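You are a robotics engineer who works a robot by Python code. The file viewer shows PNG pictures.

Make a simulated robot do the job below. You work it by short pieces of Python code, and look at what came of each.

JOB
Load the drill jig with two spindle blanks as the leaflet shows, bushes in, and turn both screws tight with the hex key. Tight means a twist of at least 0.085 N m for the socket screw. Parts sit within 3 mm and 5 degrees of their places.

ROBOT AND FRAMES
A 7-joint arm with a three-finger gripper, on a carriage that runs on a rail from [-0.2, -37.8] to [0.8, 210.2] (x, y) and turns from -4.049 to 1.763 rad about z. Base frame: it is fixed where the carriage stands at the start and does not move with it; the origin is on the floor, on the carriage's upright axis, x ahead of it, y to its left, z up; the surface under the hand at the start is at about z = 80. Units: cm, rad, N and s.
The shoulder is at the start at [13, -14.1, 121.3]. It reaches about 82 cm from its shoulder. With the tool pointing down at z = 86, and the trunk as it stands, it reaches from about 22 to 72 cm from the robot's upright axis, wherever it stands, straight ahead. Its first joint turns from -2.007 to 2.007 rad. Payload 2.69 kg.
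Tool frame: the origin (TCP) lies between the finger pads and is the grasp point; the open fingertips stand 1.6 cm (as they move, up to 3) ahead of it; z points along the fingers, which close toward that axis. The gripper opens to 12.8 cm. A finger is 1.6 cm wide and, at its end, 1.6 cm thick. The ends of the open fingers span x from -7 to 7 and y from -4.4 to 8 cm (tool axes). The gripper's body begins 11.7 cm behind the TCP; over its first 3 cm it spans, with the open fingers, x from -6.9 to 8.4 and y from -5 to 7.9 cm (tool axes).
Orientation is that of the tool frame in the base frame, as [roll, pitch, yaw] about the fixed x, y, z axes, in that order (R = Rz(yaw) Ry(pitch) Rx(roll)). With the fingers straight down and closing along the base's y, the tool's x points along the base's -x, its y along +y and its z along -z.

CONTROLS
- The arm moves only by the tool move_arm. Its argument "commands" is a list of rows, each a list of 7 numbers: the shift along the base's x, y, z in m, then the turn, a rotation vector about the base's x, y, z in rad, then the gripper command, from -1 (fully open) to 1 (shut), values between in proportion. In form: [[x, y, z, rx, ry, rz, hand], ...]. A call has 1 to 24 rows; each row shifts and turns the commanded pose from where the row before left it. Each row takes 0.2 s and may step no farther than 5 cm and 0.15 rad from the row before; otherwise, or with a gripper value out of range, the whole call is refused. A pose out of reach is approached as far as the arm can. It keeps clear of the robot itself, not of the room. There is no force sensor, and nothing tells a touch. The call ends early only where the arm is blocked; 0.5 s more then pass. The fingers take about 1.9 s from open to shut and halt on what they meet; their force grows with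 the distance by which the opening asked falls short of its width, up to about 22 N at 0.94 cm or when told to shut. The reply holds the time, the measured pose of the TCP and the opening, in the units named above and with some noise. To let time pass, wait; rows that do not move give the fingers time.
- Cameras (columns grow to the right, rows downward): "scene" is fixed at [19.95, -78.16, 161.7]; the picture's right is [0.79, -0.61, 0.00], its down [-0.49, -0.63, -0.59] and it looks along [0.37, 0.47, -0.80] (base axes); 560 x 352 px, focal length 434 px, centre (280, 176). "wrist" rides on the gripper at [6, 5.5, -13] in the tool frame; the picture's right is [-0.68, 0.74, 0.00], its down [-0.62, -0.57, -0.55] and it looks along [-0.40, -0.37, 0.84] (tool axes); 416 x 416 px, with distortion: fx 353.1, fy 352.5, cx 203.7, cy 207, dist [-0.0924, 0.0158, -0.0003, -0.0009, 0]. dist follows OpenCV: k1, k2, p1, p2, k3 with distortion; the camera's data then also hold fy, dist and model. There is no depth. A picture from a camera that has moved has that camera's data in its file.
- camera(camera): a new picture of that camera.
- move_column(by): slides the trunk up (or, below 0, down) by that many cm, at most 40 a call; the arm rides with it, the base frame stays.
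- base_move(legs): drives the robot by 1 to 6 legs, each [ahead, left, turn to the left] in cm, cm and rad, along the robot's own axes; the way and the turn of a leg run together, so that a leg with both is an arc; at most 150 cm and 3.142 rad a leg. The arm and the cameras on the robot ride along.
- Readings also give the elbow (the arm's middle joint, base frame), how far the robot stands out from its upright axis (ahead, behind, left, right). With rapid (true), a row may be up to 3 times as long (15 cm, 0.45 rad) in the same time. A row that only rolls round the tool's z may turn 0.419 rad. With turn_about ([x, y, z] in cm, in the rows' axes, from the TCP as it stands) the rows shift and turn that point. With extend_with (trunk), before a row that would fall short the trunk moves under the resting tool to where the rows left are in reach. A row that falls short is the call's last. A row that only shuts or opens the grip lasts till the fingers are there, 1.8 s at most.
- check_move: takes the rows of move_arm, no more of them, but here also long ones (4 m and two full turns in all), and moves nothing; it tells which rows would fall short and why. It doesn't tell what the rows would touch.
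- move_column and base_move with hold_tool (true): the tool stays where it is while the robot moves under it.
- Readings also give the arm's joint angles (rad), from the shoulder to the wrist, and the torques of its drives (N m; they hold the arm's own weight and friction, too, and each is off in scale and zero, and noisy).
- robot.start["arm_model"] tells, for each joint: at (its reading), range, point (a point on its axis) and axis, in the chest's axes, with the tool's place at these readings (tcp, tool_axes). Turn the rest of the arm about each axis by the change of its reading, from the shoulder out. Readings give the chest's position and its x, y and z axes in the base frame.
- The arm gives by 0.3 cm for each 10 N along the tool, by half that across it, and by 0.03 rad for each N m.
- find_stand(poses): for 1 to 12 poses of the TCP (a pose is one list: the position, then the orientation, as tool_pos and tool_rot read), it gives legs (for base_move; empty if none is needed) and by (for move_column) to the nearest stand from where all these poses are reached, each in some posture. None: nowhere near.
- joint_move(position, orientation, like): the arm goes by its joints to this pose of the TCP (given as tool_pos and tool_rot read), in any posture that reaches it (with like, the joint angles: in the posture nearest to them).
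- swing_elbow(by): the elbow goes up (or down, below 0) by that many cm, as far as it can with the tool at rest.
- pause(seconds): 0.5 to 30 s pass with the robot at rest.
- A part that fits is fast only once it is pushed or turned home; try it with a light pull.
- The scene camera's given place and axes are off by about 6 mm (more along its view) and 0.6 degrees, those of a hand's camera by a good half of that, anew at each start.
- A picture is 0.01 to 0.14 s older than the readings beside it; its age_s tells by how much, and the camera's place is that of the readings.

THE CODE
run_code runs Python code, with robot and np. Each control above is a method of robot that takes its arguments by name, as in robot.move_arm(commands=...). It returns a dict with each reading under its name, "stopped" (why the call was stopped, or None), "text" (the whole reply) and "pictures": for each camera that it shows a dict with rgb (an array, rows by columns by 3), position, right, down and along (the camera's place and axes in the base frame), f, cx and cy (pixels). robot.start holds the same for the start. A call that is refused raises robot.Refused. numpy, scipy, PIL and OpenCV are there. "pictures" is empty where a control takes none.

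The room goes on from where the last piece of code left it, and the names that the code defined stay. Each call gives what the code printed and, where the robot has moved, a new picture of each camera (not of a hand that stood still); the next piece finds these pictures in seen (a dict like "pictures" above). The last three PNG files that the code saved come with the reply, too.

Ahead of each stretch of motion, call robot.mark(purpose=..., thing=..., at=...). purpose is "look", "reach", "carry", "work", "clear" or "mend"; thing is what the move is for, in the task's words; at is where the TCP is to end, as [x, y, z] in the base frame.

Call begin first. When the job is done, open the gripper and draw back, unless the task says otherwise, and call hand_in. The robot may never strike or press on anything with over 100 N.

Request:
begin()

```text
The code runs in /workdir/runs/start0.
time_s: 0.0
tool_pos: [37.6, -20.36, 110.02]
tool_rot: [-3.14, -0.001, -3.141]
grip_width: 12.8
joint angles: [1.11, -0.857, 0.091, 2.243, -0.25, 0.942, -0.501]
joint torques: [0.35, -0.16, -7.19, -3.79, 0.04, 0.02, 0.01]
elbow: [18.7, -15.54, 151.71]
trunk travel left (down, up): [-85.0, 14.0]
robot x, y, heading: [-0.13, 0.21, 0.001]
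stands out: [45.6, 21.8, 231.3, 58.8]
chest position: [0.09, 0.08, 123.34]
chest axes: [[1.0, 0.0, 0.0], [0.0, 1.0, 0.0], [0.0, 0.0, 1.0]]
at 0 s; pictures: scene, wrist
```

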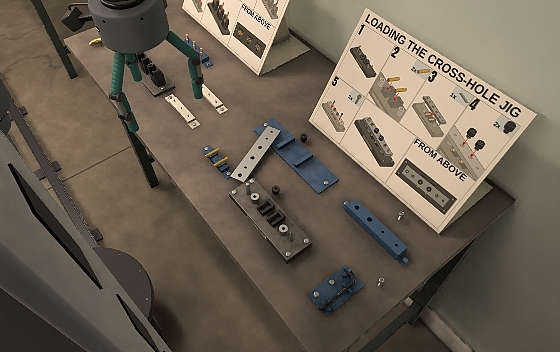

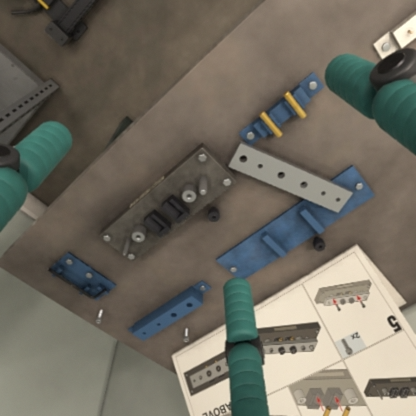

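```python
from PIL import Image
import cv2, json
print(robot.start.keys())
for k,v in robot.start.items():
    if k!='pictures': print(k, v)
P=robot.start['pictures']
for k in P:
    print(k,{a:b for a,b in P[k].items() if a!='rgb'})
def save(img,name,box=None,s=3):
    im=Image.fromarray(img)
    if box: im=im.crop(box)
    im=im.resize((int(im.width*s),int(im.height*s)),Image.LANCZOS)
    im.save(name)
save(P['scene']['rgb'],'a.png',(300,0,550,240),5)
save(P['scene']['rgb'],'b.png',(190,105,420,330),5)
save(P['wrist']['rgb'],'c.png',None,3)
```

```text
dict_keys(['stopped', 'text', 'time_s', 'tool_pos', 'tool_rot', 'grip_width', 'joint angles', 'joint torques', 'elbow', 'trunk travel left (down, up)', 'robot x, y, heading', 'stands out', 'chest position', 'chest axes', 'pictures', 'arm_model'])
stopped None
text time_s: 0.0
tool_pos: [37.6, -20.36, 110.02]
tool_rot: [-3.14, -0.001, -3.141]
grip_width: 12.8
joint angles: [1.11, -0.857, 0.091, 2.243, -0.25, 0.942, -0.501]
joint torques: [0.35, -0.16, -7.19, -3.79, 0.04, 0.02, 0.01]
elbow: [18.7, -15.54, 151.71]
trunk travel left (down, up): [-85.0, 14.0]
robot x, y, heading: [-0.13, 0.21, 0.001]
stands out: [45.6, 21.8, 231.3, 58.8]
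chest position: [0.09, 0.08, 123.34]
chest axes: [[1.0, 0.0, 0.0], [0.0, 1.0, 0.0], [0.0, 0.0, 1.0]]
time_s 0.0
tool_pos [37.6, -20.36, 110.02]
tool_rot [-3.14, -0.001, -3.141]
grip_width 12.8
joint angles [1.11, -0.857, 0.091, 2.243, -0.25, 0.942, -0.501]
joint torques [0.35, -0.16, -7.19, -3.79, 0.04, 0.02, 0.01]
elbow [18.7, -15.54, 151.71]
trunk travel left (down, up) [-85.0, 14.0]
robot x, y, heading [-0.13, 0.21, 0.001]
stands out [45.6, 21.8, 231.3, 58.8]
chest position [0.09, 0.08, 123.34]
chest axes [[1.0, 0.0, 0.0], [0.0, 1.0, 0.0], [0.0, 0.0, 1.0]]
arm_model {'at': [1.10985, -0.85748, 0.09023, 2.24275, -0.24993, 0.943, -0.50161], 'range': [[-1.95477, 1.95477], [-2.35619, 2.35619], [-0.31416, 2.70526], [0.03491, 2.56563], [-2.86234, 2.86234], [-2.86234, 2.86234], [-3.00197, 3.00197]], 'point': [[6.0, 0.0, -10.0], [12.98, -14.06, -2.0], [12.98, -14.06, 0.0], [18.88, -15.58, 28.29], [26.45, -17.53, 25.68], [37.55, -20.4, 14.73], [37.55, -20.4, 7.73]], 'axis': [[0.0, 0.0, -1.0], [0.0, 0.0, -1.0], [0.2497, 0.9683, 0.0], [0.2497, 0.9683, 0.0], [0.7004, -0.1806, -0.6905], [0.4166, 0.759, -0.5003], [0.0, -0.0002, -1.0]], 'slides': [False, False, False, False, False, False, False], 'tcp': [37.55, -20.4, -13.27], 'tool_axes': [[-1.0, 0.0003, 0.0], [0.0003, 1.0, -0.0002], [0.0, -0.0002, -1.0]]}
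scene {'position': array([ 19.95, -78.16, 161.7 ]), 'right': array([ 0.789 , -0.6144,  0.    ]), 'down': array([-0.4941, -0.6345, -0.5943]), 'along': array([ 0.3652,  0.4689, -0.8042]), 'f': 433.8, 'cx': 280.0, 'cy': 176.0, 'age_s': 0.059}
wrist {'position': array([ 31.63, -15.1 , 122.89]), 'right': array([0.6778, 0.7353, 0.0012]), 'down': array([ 0.6145, -0.5672,  0.5484]), 'along': array([ 0.4038, -0.371 , -0.8362]), 'f': 353.1, 'cx': 203.7, 'cy': 207.0, 'fy': 352.5, 'dist': array([-0.0924,  0.0158, -0.0003, -0.0009,  0.    ]), 'model': 'radial', 'age_s': 0.025}
at 0 s; pictures: a.png, b.png, c.png
```

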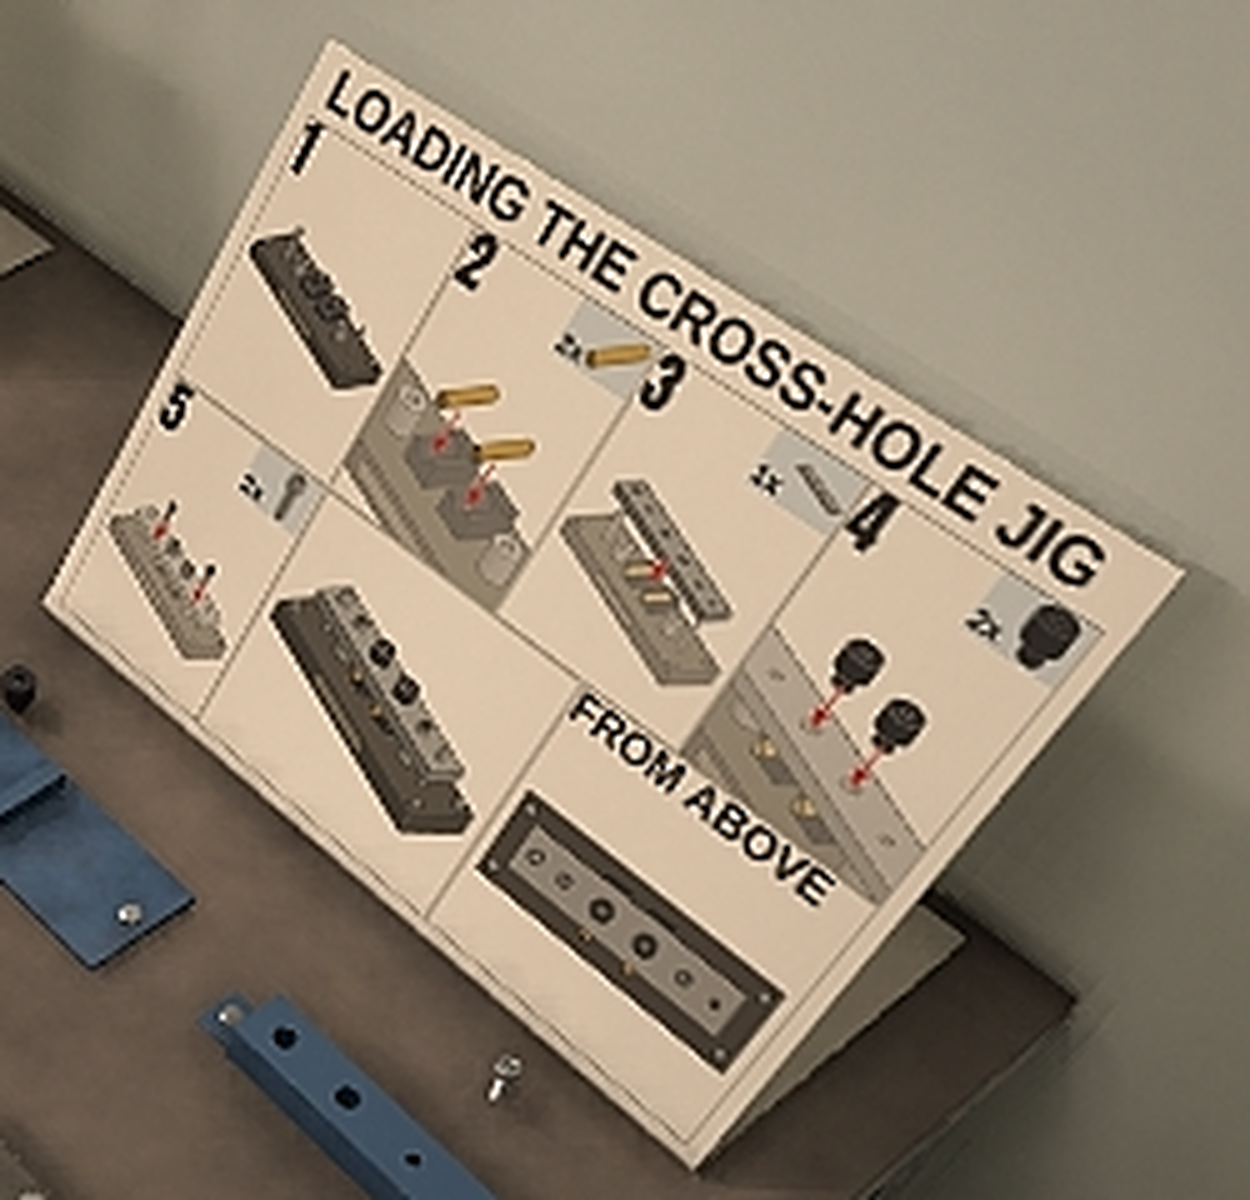

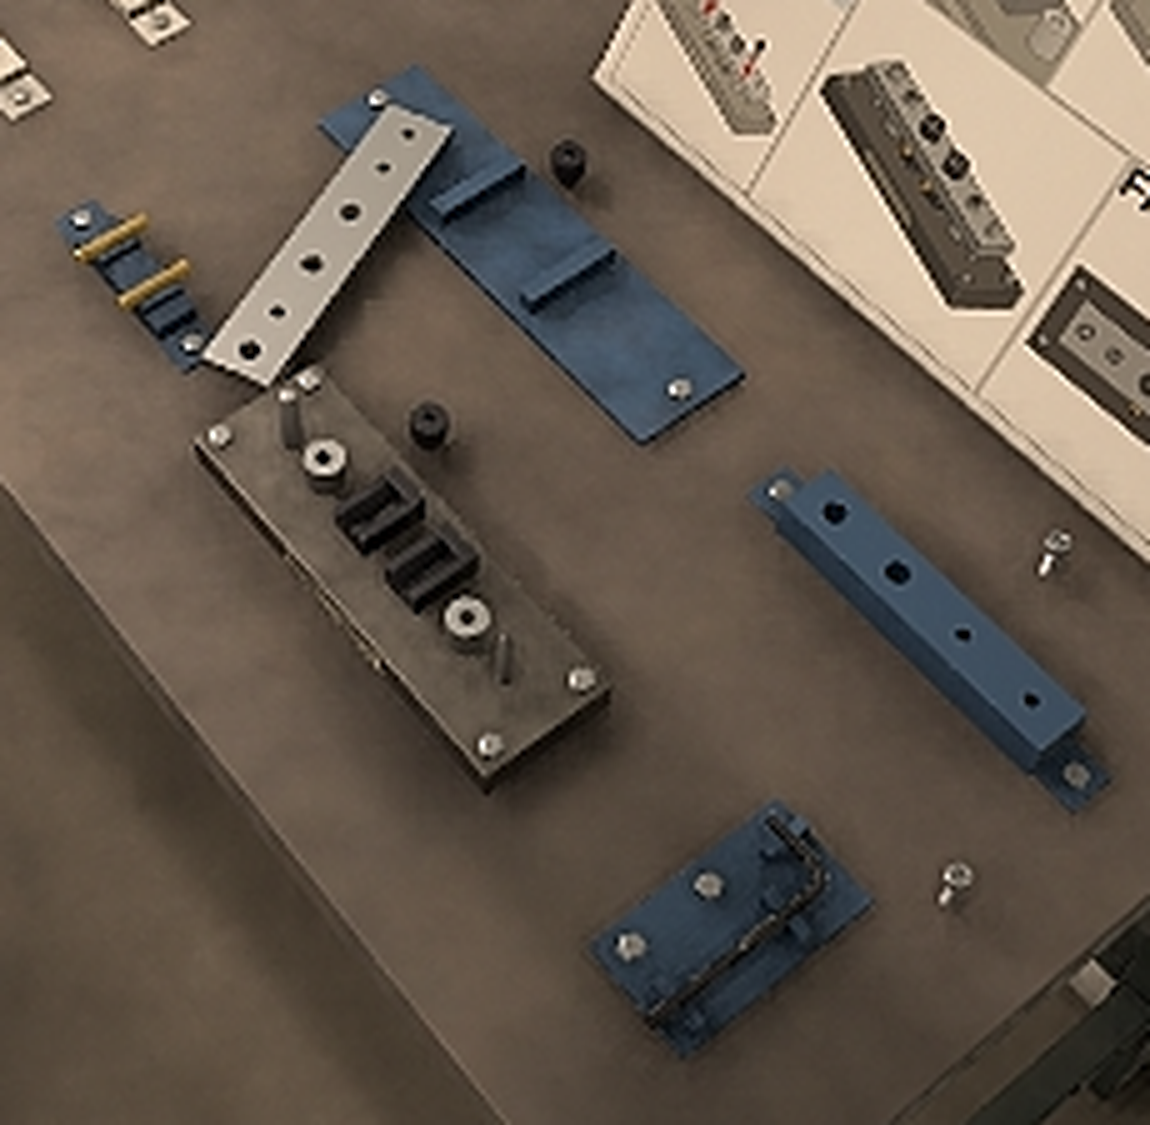

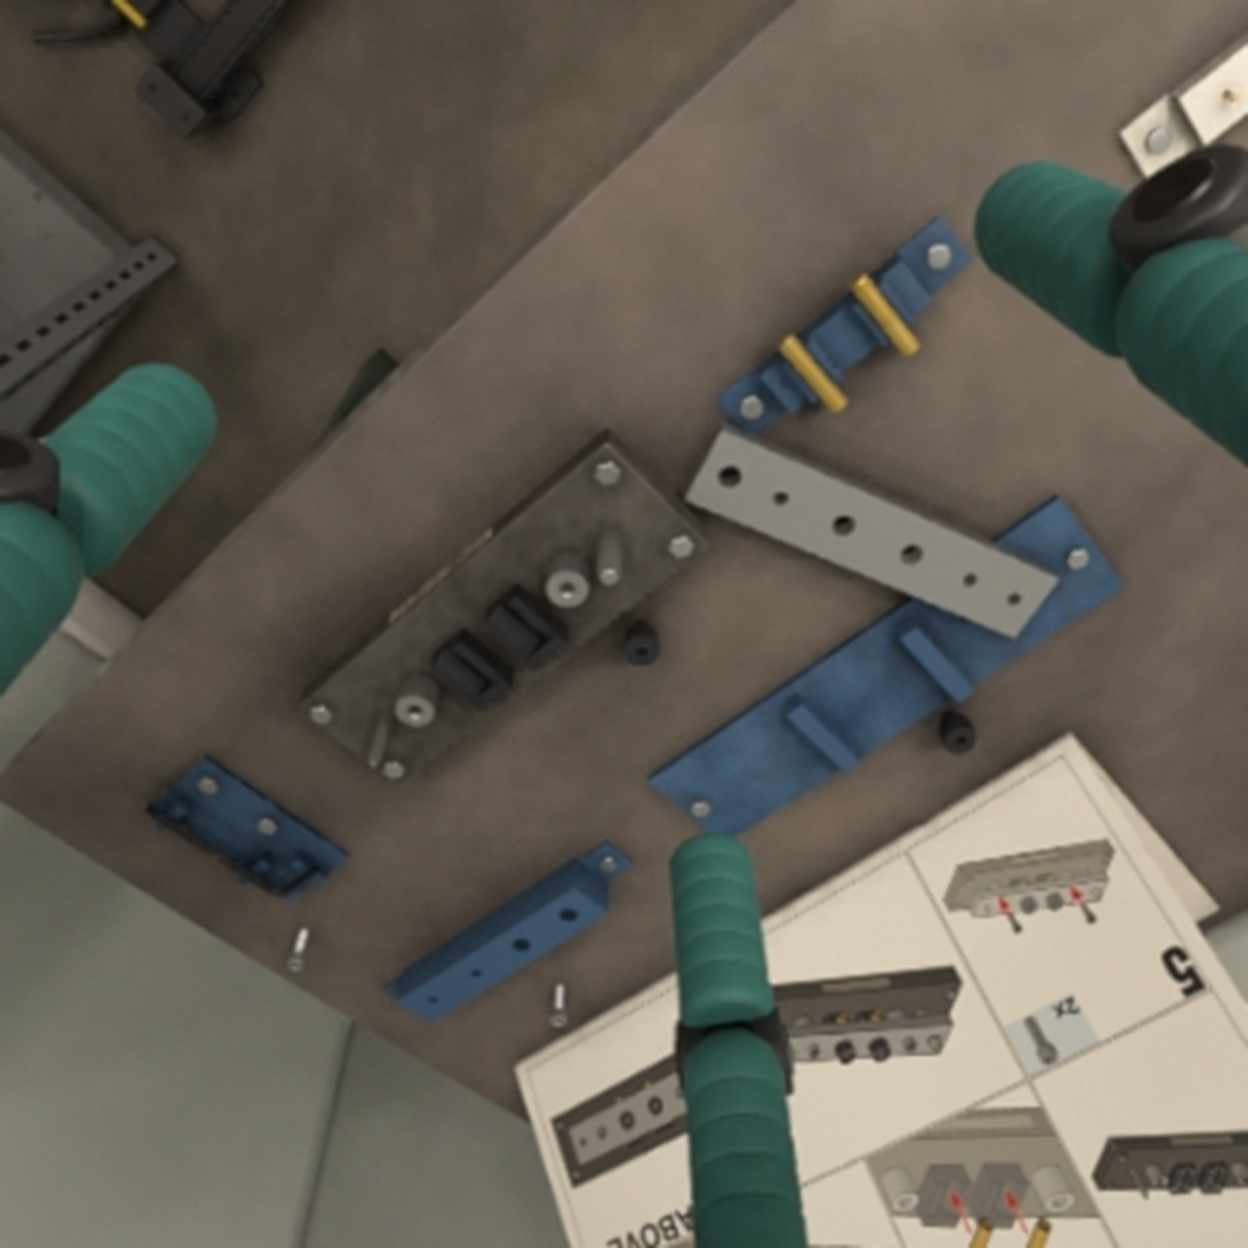

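```python
from scipy.spatial.transform import Rotation as Rot
import pickle,os
def grab(cam,n=6):
    ims=[];last=None
    for i in range(n):
        r=robot.camera(camera=cam); p=r['pictures'][cam]; ims.append(p['rgb'].astype(np.float32)); last=p
        if i==0: rs=[]
        rs.append(r)
    d=dict(last); d['rgb']=np.clip(np.mean(ims,0),0,255).astype(np.uint8); d['f32']=np.mean(ims,0)
    try:
        d['tool_pos']=np.mean([r['tool_pos'] for r in rs],0)
        d['tool_R']=Rot.from_euler('xyz',[r['tool_rot'] for r in rs]).mean().as_matrix()
        d['grip']=np.mean([r['grip_width'] for r in rs])
    except Exception as e: print('no tool',e, rs[0].keys())
    d['all']=[{k:v for k,v in r['pictures'][cam].items() if k!='rgb'} for r in rs]
    return d
S0=grab('scene',10); W0=grab('wrist',10)
print(W0['tool_pos'],W0['tool_R'])
for a in W0['all']: print(a['position'],a['along'])
save(S0['rgb'],'a.png',(300,0,550,240),5)
save(S0['rgb'],'b.png',(190,105,420,330),5)
save(W0['rgb'],'c.png',None,3)
```

```text
no tool 'tool_pos' dict_keys(['stopped', 'text', 'taken', 'pictures'])
no tool 'tool_pos' dict_keys(['stopped', 'text', 'taken', 'pictures'])
Traceback (most recent call last):
  File "code2", line 19, in <module>
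    print(W0['tool_pos'],W0['tool_R'])
          ~~^^^^^^^^^^^^
KeyError: 'tool_pos'
at 0 s; pictures: none, as the robot has not moved
```

```python
r=robot.camera(camera='wrist'); print(r['text'], r['taken'])
def grab(cam,n=6):
    ps=[robot.camera(camera=cam)['pictures'][cam] for i in range(n)]
    ims=[p['rgb'].astype(np.float32) for p in ps]
    d=dict(ps[-1]); d['f32']=np.mean(ims,0); d['rgb']=np.clip(d['f32'],0,255).astype(np.uint8)
    for k in ('position','right','down','along'): d[k]=np.mean([p[k] for p in ps],0)
    d['all']=[{k:v for k,v in p.items() if k!='rgb'} for p in ps]
    return d
S0=grab('scene',10); W0=grab('wrist',10)
for a in W0['all']: print(a['position'],a['along'])
save(S0['rgb'],'a.png',(300,0,550,240),5)
save(S0['rgb'],'b.png',(190,105,420,330),5)
save(W0['rgb'],'c.png',None,3)
```

```text
taken 
[ 31.63 -15.1  122.89] [ 0.4038 -0.371  -0.8362]
[ 31.63 -15.1  122.89] [ 0.4038 -0.371  -0.8362]
[ 31.63 -15.1  122.89] [ 0.4038 -0.371  -0.8362]
[ 31.63 -15.1  122.89] [ 0.4038 -0.371  -0.8362]
[ 31.63 -15.1  122.89] [ 0.4038 -0.371  -0.8362]
[ 31.63 -15.1  122.89] [ 0.4038 -0.371  -0.8362]
[ 31.63 -15.1  122.89] [ 0.4038 -0.371  -0.8362]
[ 31.63 -15.1  122.89] [ 0.4038 -0.371  -0.8362]
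[ 31.63 -15.1  122.89] [ 0.4038 -0.371  -0.8362]
[ 31.63 -15.1  122.89] [ 0.4038 -0.371  -0.8362]
at 0 s; pictures: a.png, b.png, c.png
```

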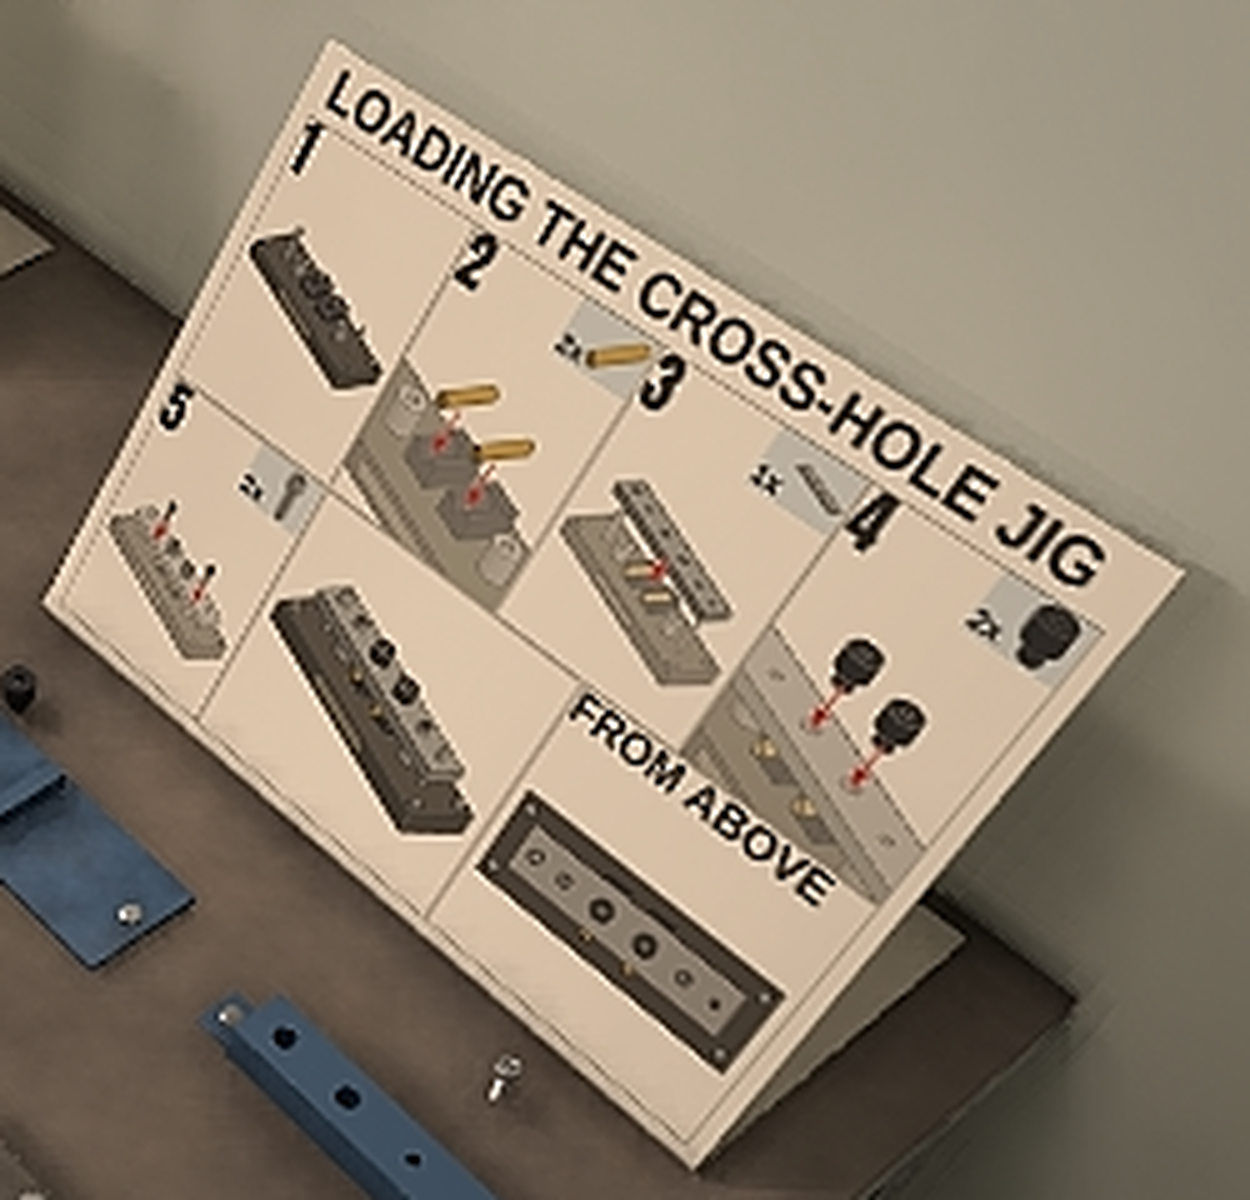

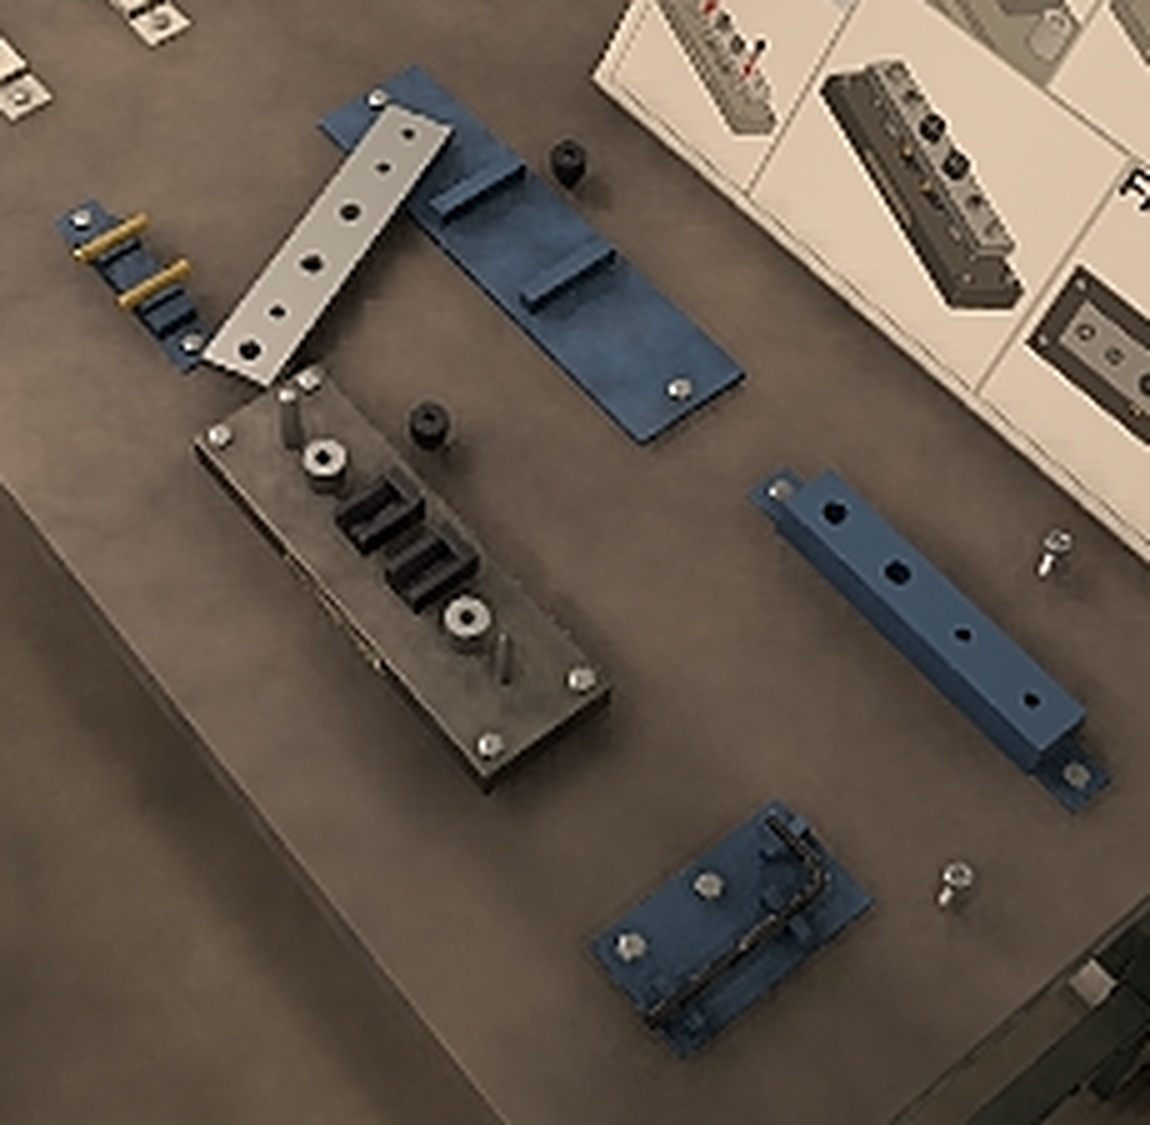

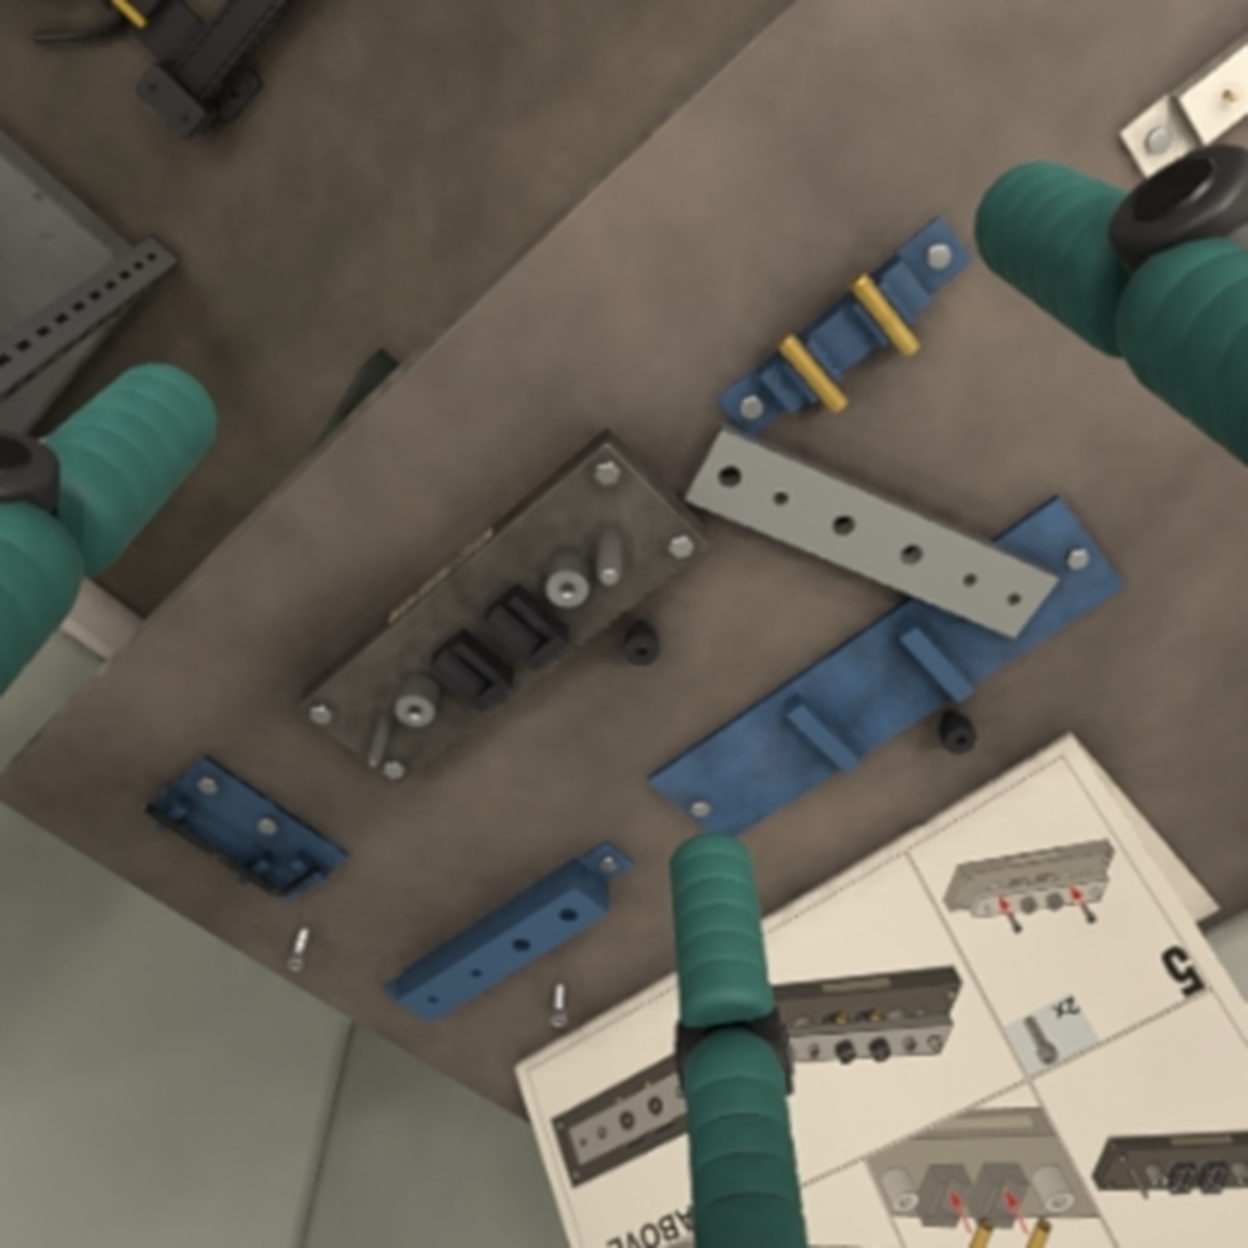

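```python
def camR(c):
    M=np.array([c['right'],c['down'],c['along']],float)
    U,_,Vt=np.linalg.svd(M); return U@Vt
def proj(c,X):
    X=np.atleast_2d(np.array(X,float)); q=(X-c['position'])@camR(c).T
    x=q[:,0]/q[:,2]; y=q[:,1]/q[:,2]
    if 'dist' in c:
        k1,k2,p1,p2,k3=c['dist']; r2=x*x+y*y; g=1+k1*r2+k2*r2**2+k3*r2**3
        x,y=x*g+2*p1*x*y+p2*(r2+2*x*x), y*g+p1*(r2+2*y*y)+2*p2*x*y
    return np.stack([c['cx']+c['f']*x,c['cy']+c.get('fy',c['f'])*y],1)
def ray(c,uv):
    xd=(uv[0]-c['cx'])/c['f']; yd=(uv[1]-c['cy'])/c.get('fy',c['f']); x,y=xd,yd
    if 'dist' in c:
        k1,k2,p1,p2,k3=c['dist']
        for i in range(12):
            r2=x*x+y*y; g=1+k1*r2+k2*r2**2+k3*r2**3
            x,y=(xd-2*p1*x*y-p2*(r2+2*x*x))/g,(yd-p1*(r2+2*y*y)-2*p2*x*y)/g
    d=camR(c).T@np.array([x,y,1]); return d/np.linalg.norm(d)
def onz(c,uv,z):
    d=ray(c,uv); return c['position']+d*(z-c['position'][2])/d[2]
def tri(obs):
    A=np.zeros((3,3));b=np.zeros(3)
    for c,uv in obs:
        d=ray(c,uv); M=np.eye(3)-np.outer(d,d); A+=M; b+=M@c['position']
    X=np.linalg.solve(A,b)
    return X,[ (proj(c,X)[0]-uv).round(1) for c,uv in obs]
np.set_printoptions(precision=2,suppress=True,linewidth=150)
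pts={'J1':((219,435),(607,472)),'J2':((309,379),(681,546)),'J3':((581,679),(394,769)),'J4':((489,744),(320,713)),
'post1':((324,458),(567,588)),'post2':((467,617),(414,710)),'pin1':((288,397),(609,575)),'pin2':((503,638),(375,762)),
'H1':((249,349),(730,476)),'H2':((277,312),(781,498)),'H3':((312,263),(843,524)),'H4':((350,212),(911,553)),'H5':((383,167),(969,579)),'H6':((408,134),(1014,598)),
'C1':((202,357),(724,428)),'C2':((268,386),(685,498)),'C3':((453,127),(1017,637)),'C4':((391,105),(1058,580)),
'bush1':((428,419),(641,650)),'bush2':((568,156),(958,739)),'scr1':((1058,543),(560,1018)),'scr2':((958,876),(296,964)),
'scr1t':((1045,574),(559,986)),'scr2t':((945,903),(304,930)),
'R1':((81,217),(938,256)),'R2':((191,343),(751,407)),'PR1':((377,98),(1077,558)),'PR2':((680,388),(700,808)),
'K1':((708,885),(267,826)),'K2':((630,945),(207,785)),'B0':((779,490),(608,863)),
'BH1':((834,512),(568,915)),'BH2':((897,572),(521,944)),'BH3':((963,634),(476,973)),'BH4':((1031,700),(433,999)),
'bl1a':((78,255),(862,283)),'bl1b':((146,220),(911,350)),'bl2a':((122,302),(789,342)),'bl2b':((187,265),(839,406)),
'keyL':((652,1020),(152,808)),'keyS':((772,820),(318,868)),'leafBL':((594,76),(1071,733))}
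X0={}
for k,(a,b) in pts.items():
    ua=np.array([190+a[0]/5,105+a[1]/5]); ub=np.array(b)/3
    X,e=tri([(S0,ua),(W0,ub)]); X0[k]=X; print(k,X,e)
```

```text
J1 [ 45.72 -28.44  81.37] [array([ 0.6, -0.6]), array([-1. , -1.1])]
J2 [ 50.63 -28.45  81.46] [array([ 0.5, -0.5]), array([-0.8, -0.8])]
J3 [ 50.56 -47.87  81.53] [array([ 0.5, -0.6]), array([-0.7, -0.8])]
J4 [ 45.68 -47.84  81.49] [array([ 0.4, -0.4]), array([-0.6, -0.6])]
post1 [ 48.19 -33.13  82.77] [array([ 0.6, -0.6]), array([-0.9, -1. ])]
post2 [ 48.16 -43.26  82.85] [array([ 0.5, -0.5]), array([-0.7, -0.7])]
pin1 [ 48.19 -30.58  84.56] [array([ 0.5, -0.6]), array([-0.9, -1. ])]
pin2 [ 48.14 -45.7   84.68] [array([ 0.8, -0.8]), array([-1.1, -1.1])]
H1 [ 49.77 -24.83  80.67] [array([ 0.5, -0.6]), array([-0.9, -1. ])]
H2 [ 52.08 -23.84  80.68] [array([ 0.6, -0.7]), array([-1.1, -1.2])]
H3 [ 55.   -22.55  80.82] [array([ 0.4, -0.5]), array([-0.8, -0.9])]
H4 [ 58.32 -21.11  80.86] [array([ 0.4, -0.6]), array([-0.9, -0.9])]
H5 [ 61.26 -19.85  81.  ] [array([ 0.3, -0.6]), array([-0.9, -0.8])]
H6 [ 63.61 -18.83  80.98] [array([ 0.4, -0.7]), array([-1.1, -0.9])]
C1 [ 47.93 -23.65  80.34] [array([ 0.7, -0.6]), array([-1.1, -1.2])]
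C2 [ 49.3  -27.02  80.52] [array([ 0.6, -0.6]), array([-0.9, -1. ])]
C3 [ 65.64 -19.88  81.03] [array([ 0.3, -0.7]), array([-1. , -0.9])]
C4 [ 64.12 -16.75  81.03] [array([ 0.4, -0.8]), array([-1.2, -1. ])]
bush1 [ 53.6  -33.53  81.47] [array([ 0.5, -0.6]), array([-0.9, -1. ])]
bush2 [ 68.58 -25.31  81.64] [array([ 0.3, -0.7]), array([-0.9, -0.8])]
scr1 [ 70.77 -55.59  82.02] [array([ 0.4, -0.7]), array([-0.7, -0.7])]
scr2 [ 56.41 -63.62  82.09] [array([ 0.6, -0.7]), array([-0.7, -0.8])]
scr1t [ 70.63 -55.66  79.64] [array([ 0.4, -0.6]), array([-0.6, -0.7])]
scr2t [ 56.32 -63.64  79.55] [array([ 0.5, -0.6]), array([-0.6, -0.7])]
R1 [ 48.16 -12.59  79.92] [array([ 0.6, -0.6]), array([-1.1, -1.3])]
R2 [ 48.17 -22.28  79.79] [array([ 0.7, -0.7]), array([-1.1, -1.3])]
PR1 [ 64.15 -15.47  80.43] [array([ 0.4, -0.7]), array([-1.1, -0.9])]
PR2 [ 64.26 -38.67  80.35] [array([ 0.4, -0.6]), array([-0.7, -0.7])]
K1 [ 49.14 -57.47  80.2 ] [array([ 0.5, -0.5]), array([-0.6, -0.6])]
K2 [ 45.06 -57.45  80.2 ] [array([ 0.4, -0.4]), array([-0.5, -0.5])]
B0 [ 64.21 -45.46  80.04] [array([ 0.4, -0.6]), array([-0.6, -0.7])]
BH1 [ 64.23 -48.56  82.05] [array([ 0.4, -0.6]), array([-0.6, -0.7])]
BH2 [ 64.26 -52.38  81.99] [array([ 0.4, -0.6]), array([-0.6, -0.6])]
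BH3 [ 64.27 -56.23  82.04] [array([ 0.4, -0.5]), array([-0.5, -0.6])]
BH4 [ 64.26 -60.08  81.99] [array([ 0.4, -0.5]), array([-0.5, -0.5])]
bl1a [ 46.44 -15.53  81.2 ] [array([ 0.9, -0.8]), array([-1.6, -1.9])]
bl1b [ 50.13 -15.65  81.13] [array([ 0.6, -0.6]), array([-1.2, -1.2])]
bl2a [ 46.52 -19.16  81.08] [array([ 0.7, -0.6]), array([-1.2, -1.4])]
bl2b [ 50.08 -19.29  81.24] [array([ 0.5, -0.6]), array([-1. , -1.1])]
keyL [ 43.65 -60.38  80.98] [array([ 0.8, -0.7]), array([-0.8, -0.9])]
keyS [ 52.75 -57.19  80.98] [array([ 0.6, -0.6]), array([-0.7, -0.7])]
leafBL [ 73.95 -20.98  80.14] [array([ 0.1, -0.3]), array([-0.4, -0.3])]
at 0 s; pictures: none, as the robot has not moved
```

```python
src=np.float32([[300+330/5,38/5],[300+1187/5,572/5],[300+697/5,1168/5],[300+43/5,603/5]])-0.5
Wd,Hd=1500,1050
Hm=cv2.getPerspectiveTransform(src,np.float32([[0,0],[Wd,0],[Wd,Hd],[0,Hd]]))
Image.fromarray(cv2.warpPerspective(S0['rgb'],Hm,(Wd,Hd),flags=cv2.INTER_CUBIC)).save('a.png')
save(S0['rgb'],'b.png',(60,0,260,160),6)
def gam(im,g=0.6): return (255*(np.asarray(im,float)/255)**g).clip(0,255).astype(np.uint8)
def zoom(c,box,s,g=0.6):
    im=c['f32'] if 'f32' in c else c['rgb'].astype(np.float32)
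    im=im[box[1]:box[3],box[0]:box[2]]
    im=cv2.resize(im,None,fx=s,fy=s,interpolation=cv2.INTER_CUBIC).clip(0,255)
    return gam(im,g)
def mosaic(ims,name,cols=2):
    h=max(i.shape[0] for i in ims); w=max(i.shape[1] for i in ims); rows=(len(ims)+cols-1)//cols
    M=np.zeros((rows*h,cols*w,3),np.uint8)
    for k,i in enumerate(ims): M[k//cols*h:k//cols*h+i.shape[0],k%cols*w:k%cols*w+i.shape[1]]=i
    Image.fromarray(M).save(name)
mosaic([zoom(S0,(300,255,370,325),10),zoom(W0,(45,240,115,310),10),zoom(S0,(235,175,305,245),10),zoom(W0,(130,175,200,245),10)],'c.png')
```

```text
at 0 s; pictures: a.png, b.png, c.png
```

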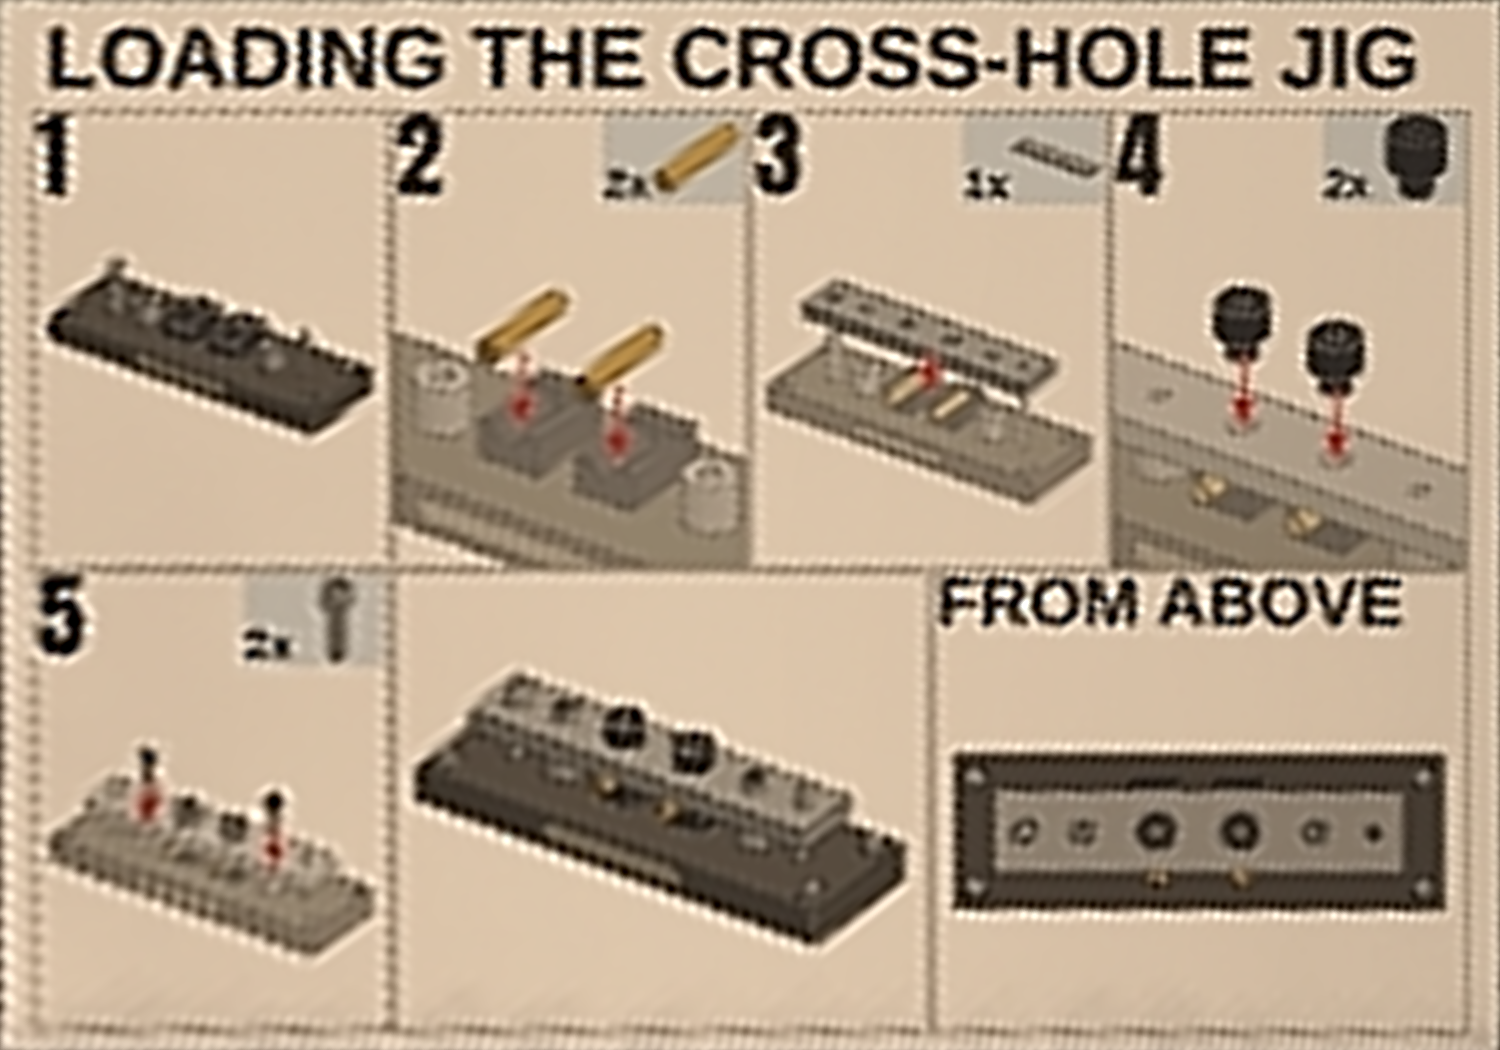

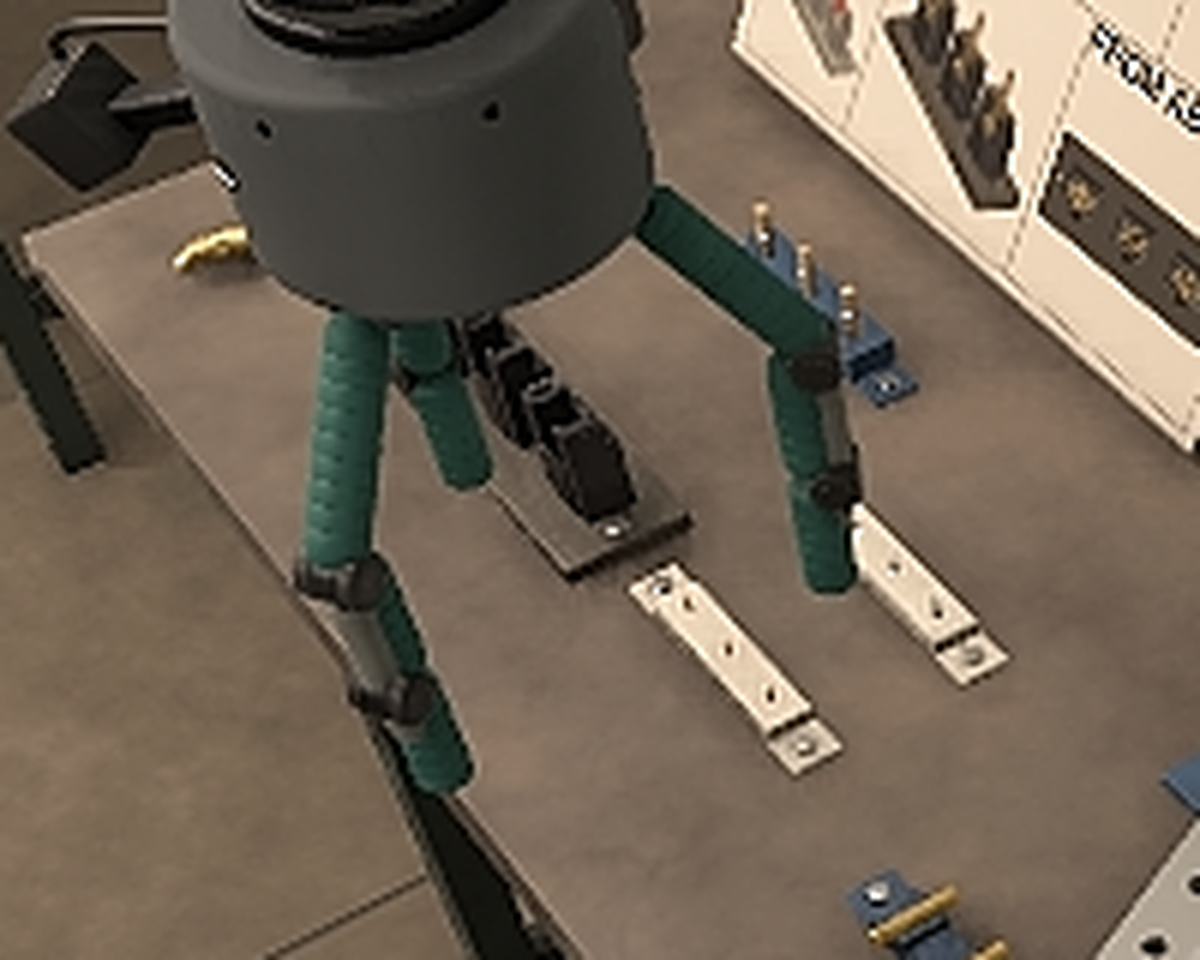

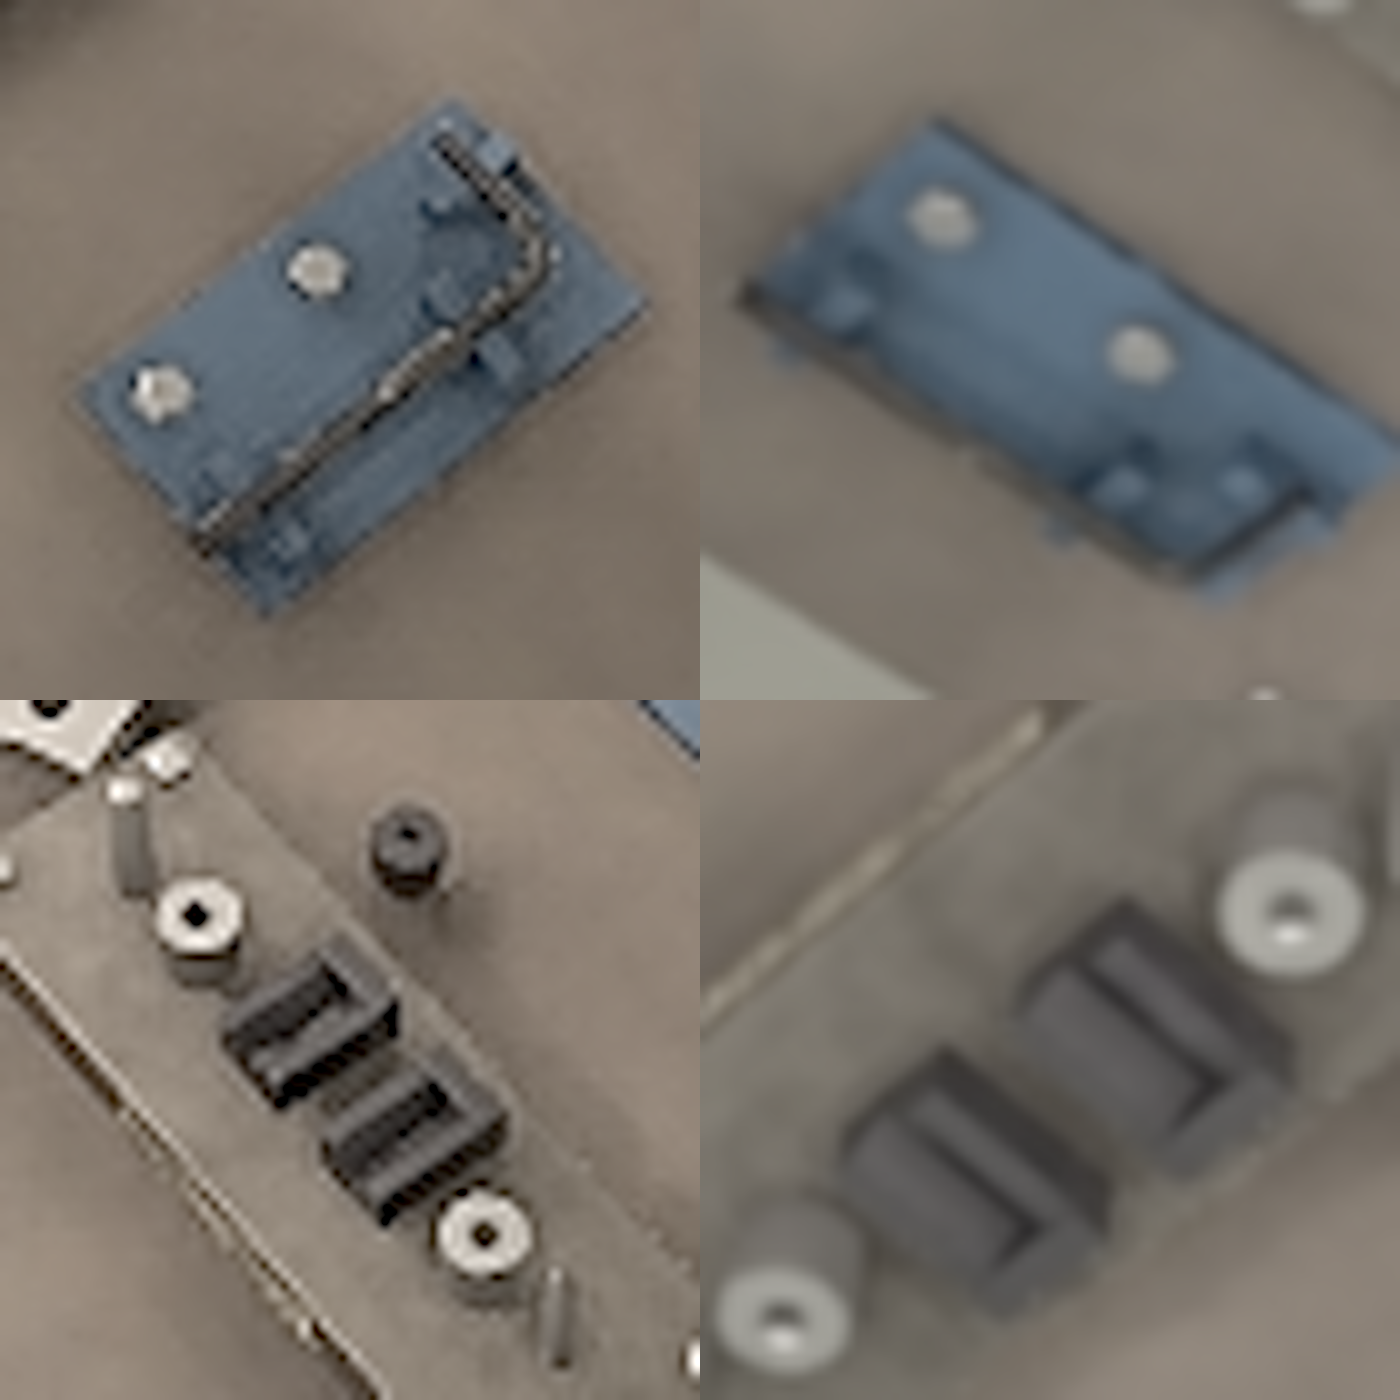

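```python
from scipy.spatial.transform import Slerp
def Rdown(yaw): # yaw=0: start orientation (tool x = -X, tool y=+Y)
    return Rot.from_euler('z',yaw).as_matrix()@np.diag([-1.,1,-1])
def Rof(r): return Rot.from_euler('xyz',r['tool_rot']).as_matrix()
class St: pass
st=St(); st.p=np.array(robot.start['tool_pos'],float); st.R=Rof(robot.start); st.w=12.8; st.last=robot.start
def gcmd(w): return float(np.clip(1-w/6.4,-1,1))
def show(r):
    print('t',r['time_s'],'pos',r['tool_pos'],'cmd',st.p.round(2),'rot err',Rot.from_matrix(Rof(r)@st.R.T).as_rotvec().round(3).tolist(),'w',r['grip_width'],'stop',r['stopped'])
    print('  q',r['joint angles'],'tq',r['joint torques'])
def plan(wps,v=20.,om=0.6,nmin=1,ease=True):
    """wps: list of (p,R,w); None keeps. v cm/s, om rad/s -> list of poses per row"""
    P=[st.p];Rs=[st.R];Ws=[st.w]
    for p,R,w in wps:
        P.append(P[-1] if p is None else np.array(p,float)); Rs.append(Rs[-1] if R is None else R); Ws.append(Ws[-1] if w is None else w)
    T=[0]
    for i in range(1,len(P)):
        a=Rot.from_matrix(Rs[i]@Rs[i-1].T).magnitude()
        T.append(T[-1]+max(np.linalg.norm(P[i]-P[i-1])/v,a/om,1e-3))
    n=max(nmin,int(np.ceil(T[-1]/0.2))+(1 if ease and T[-1]>0.3 else 0))
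    wts=np.ones(n)
    if ease and n>=3: wts[0]=0.55;wts[-1]=0.45
    s=np.cumsum(wts)/wts.sum()*T[-1]; s[-1]=T[-1]
    sl=Slerp(T,Rot.from_matrix(Rs)); P=np.array(P)
    return [(np.array([np.interp(t,T,P[:,k]) for k in range(3)]),sl(min(t,T[-1])).as_matrix(),float(np.interp(t,T,Ws))) for t in s]
def rows_of(poses):
    p,R=st.p,st.R; rows=[]
    for q,Q,w in poses:
        rows.append([*map(float,(q-p)/100),*map(float,Rot.from_matrix(Q@R.T).as_rotvec()),gcmd(w)]); p,R=q,Q
    return rows
LOG=[]
def run(poses,quiet=False,**kw):
    for i in range(0,len(poses),24):
        ch=poses[i:i+24]; r=robot.move_arm(commands=rows_of(ch),**kw)
        st.p,st.R,st.w=ch[-1]; st.last=r; LOG.append({k:v for k,v in r.items() if k!='pictures'})
        if r['stopped']:
            print('STOPPED',r['text']); st.p=np.array(r['tool_pos'],float); st.R=Rof(r); break
    if not quiet: show(r)
    return r
def go(p=None,R=None,w=None,v=20.,om=0.6,nmin=1,**kw): return run(plan([(p,R,w)],v,om,nmin),**kw)
V={}
def snap(name,n=5,scene=False):
    c=grab('wrist',n); r=st.last
    c['tp']=np.array(r['tool_pos'],float); c['tR']=Rof(r); c['w']=r['grip_width']; c['cp']=st.p.copy(); c['cR']=st.R.copy()
    V[name]=c
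    if scene: V[name+'s']=grab('scene',n)
    return c
W0['tp']=st.p.copy();W0['tR']=st.R.copy();W0['w']=12.8;W0['cp']=st.p.copy();W0['cR']=st.R.copy();V['w0']=W0
robot.mark(purpose='reach',thing='spindle blank',at=[48.3,-19.6,83.5])
r=go([45,-19.6,97],Rdown(0),6.5,nmin=6)
print(r['text'])
c=snap('w1',scene=True)
print(c['tR'].T@(c['position']-c['tp']))
save(gam(c['rgb'],0.8),'a.png',None,3)
save(gam(V['w1s']['rgb'],0.8),'b.png',(120,30,320,230),6)
```

```text
t 1.7 pos [45.09, -19.64, 96.96] cmd [ 45.  -19.6  97. ] rot err [0.003, 0.002, -0.002] w 6.51 stop None
  q [1.005, -0.798, 0.599, 2.142, -0.11, 0.468, -0.332] tq [0.29, -0.11, -11.29, -2.7, 0.14, 0.07, -0.02]
time_s: 1.7
tool_pos: [45.09, -19.64, 96.96]
tool_rot: [3.139, -0.002, 3.14]
grip_width: 6.51
joint angles: [1.005, -0.798, 0.599, 2.142, -0.11, 0.468, -0.332]
joint torques: [0.29, -0.11, -11.29, -2.7, 0.14, 0.07, -0.02]
elbow: [33.01, -17.24, 145.02]
joints allow a turn about the tool's z of: [3.491, -2.618]
trunk travel left (down, up): [-85.0, 14.0]
robot x, y, heading: [-0.13, 0.21, 0.001]
stands out: [52.1, 21.9, 231.3, 58.8]
chest position: [0.08, 0.06, 123.34]
chest axes: [[1.0, 0.0, 0.0001], [0.0, 1.0, 0.0001], [-0.0001, -0.0001, 1.0]]
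[  5.93   5.45 -12.94]
at 2 s; pictures: scene, wrist, a.png, b.png
```

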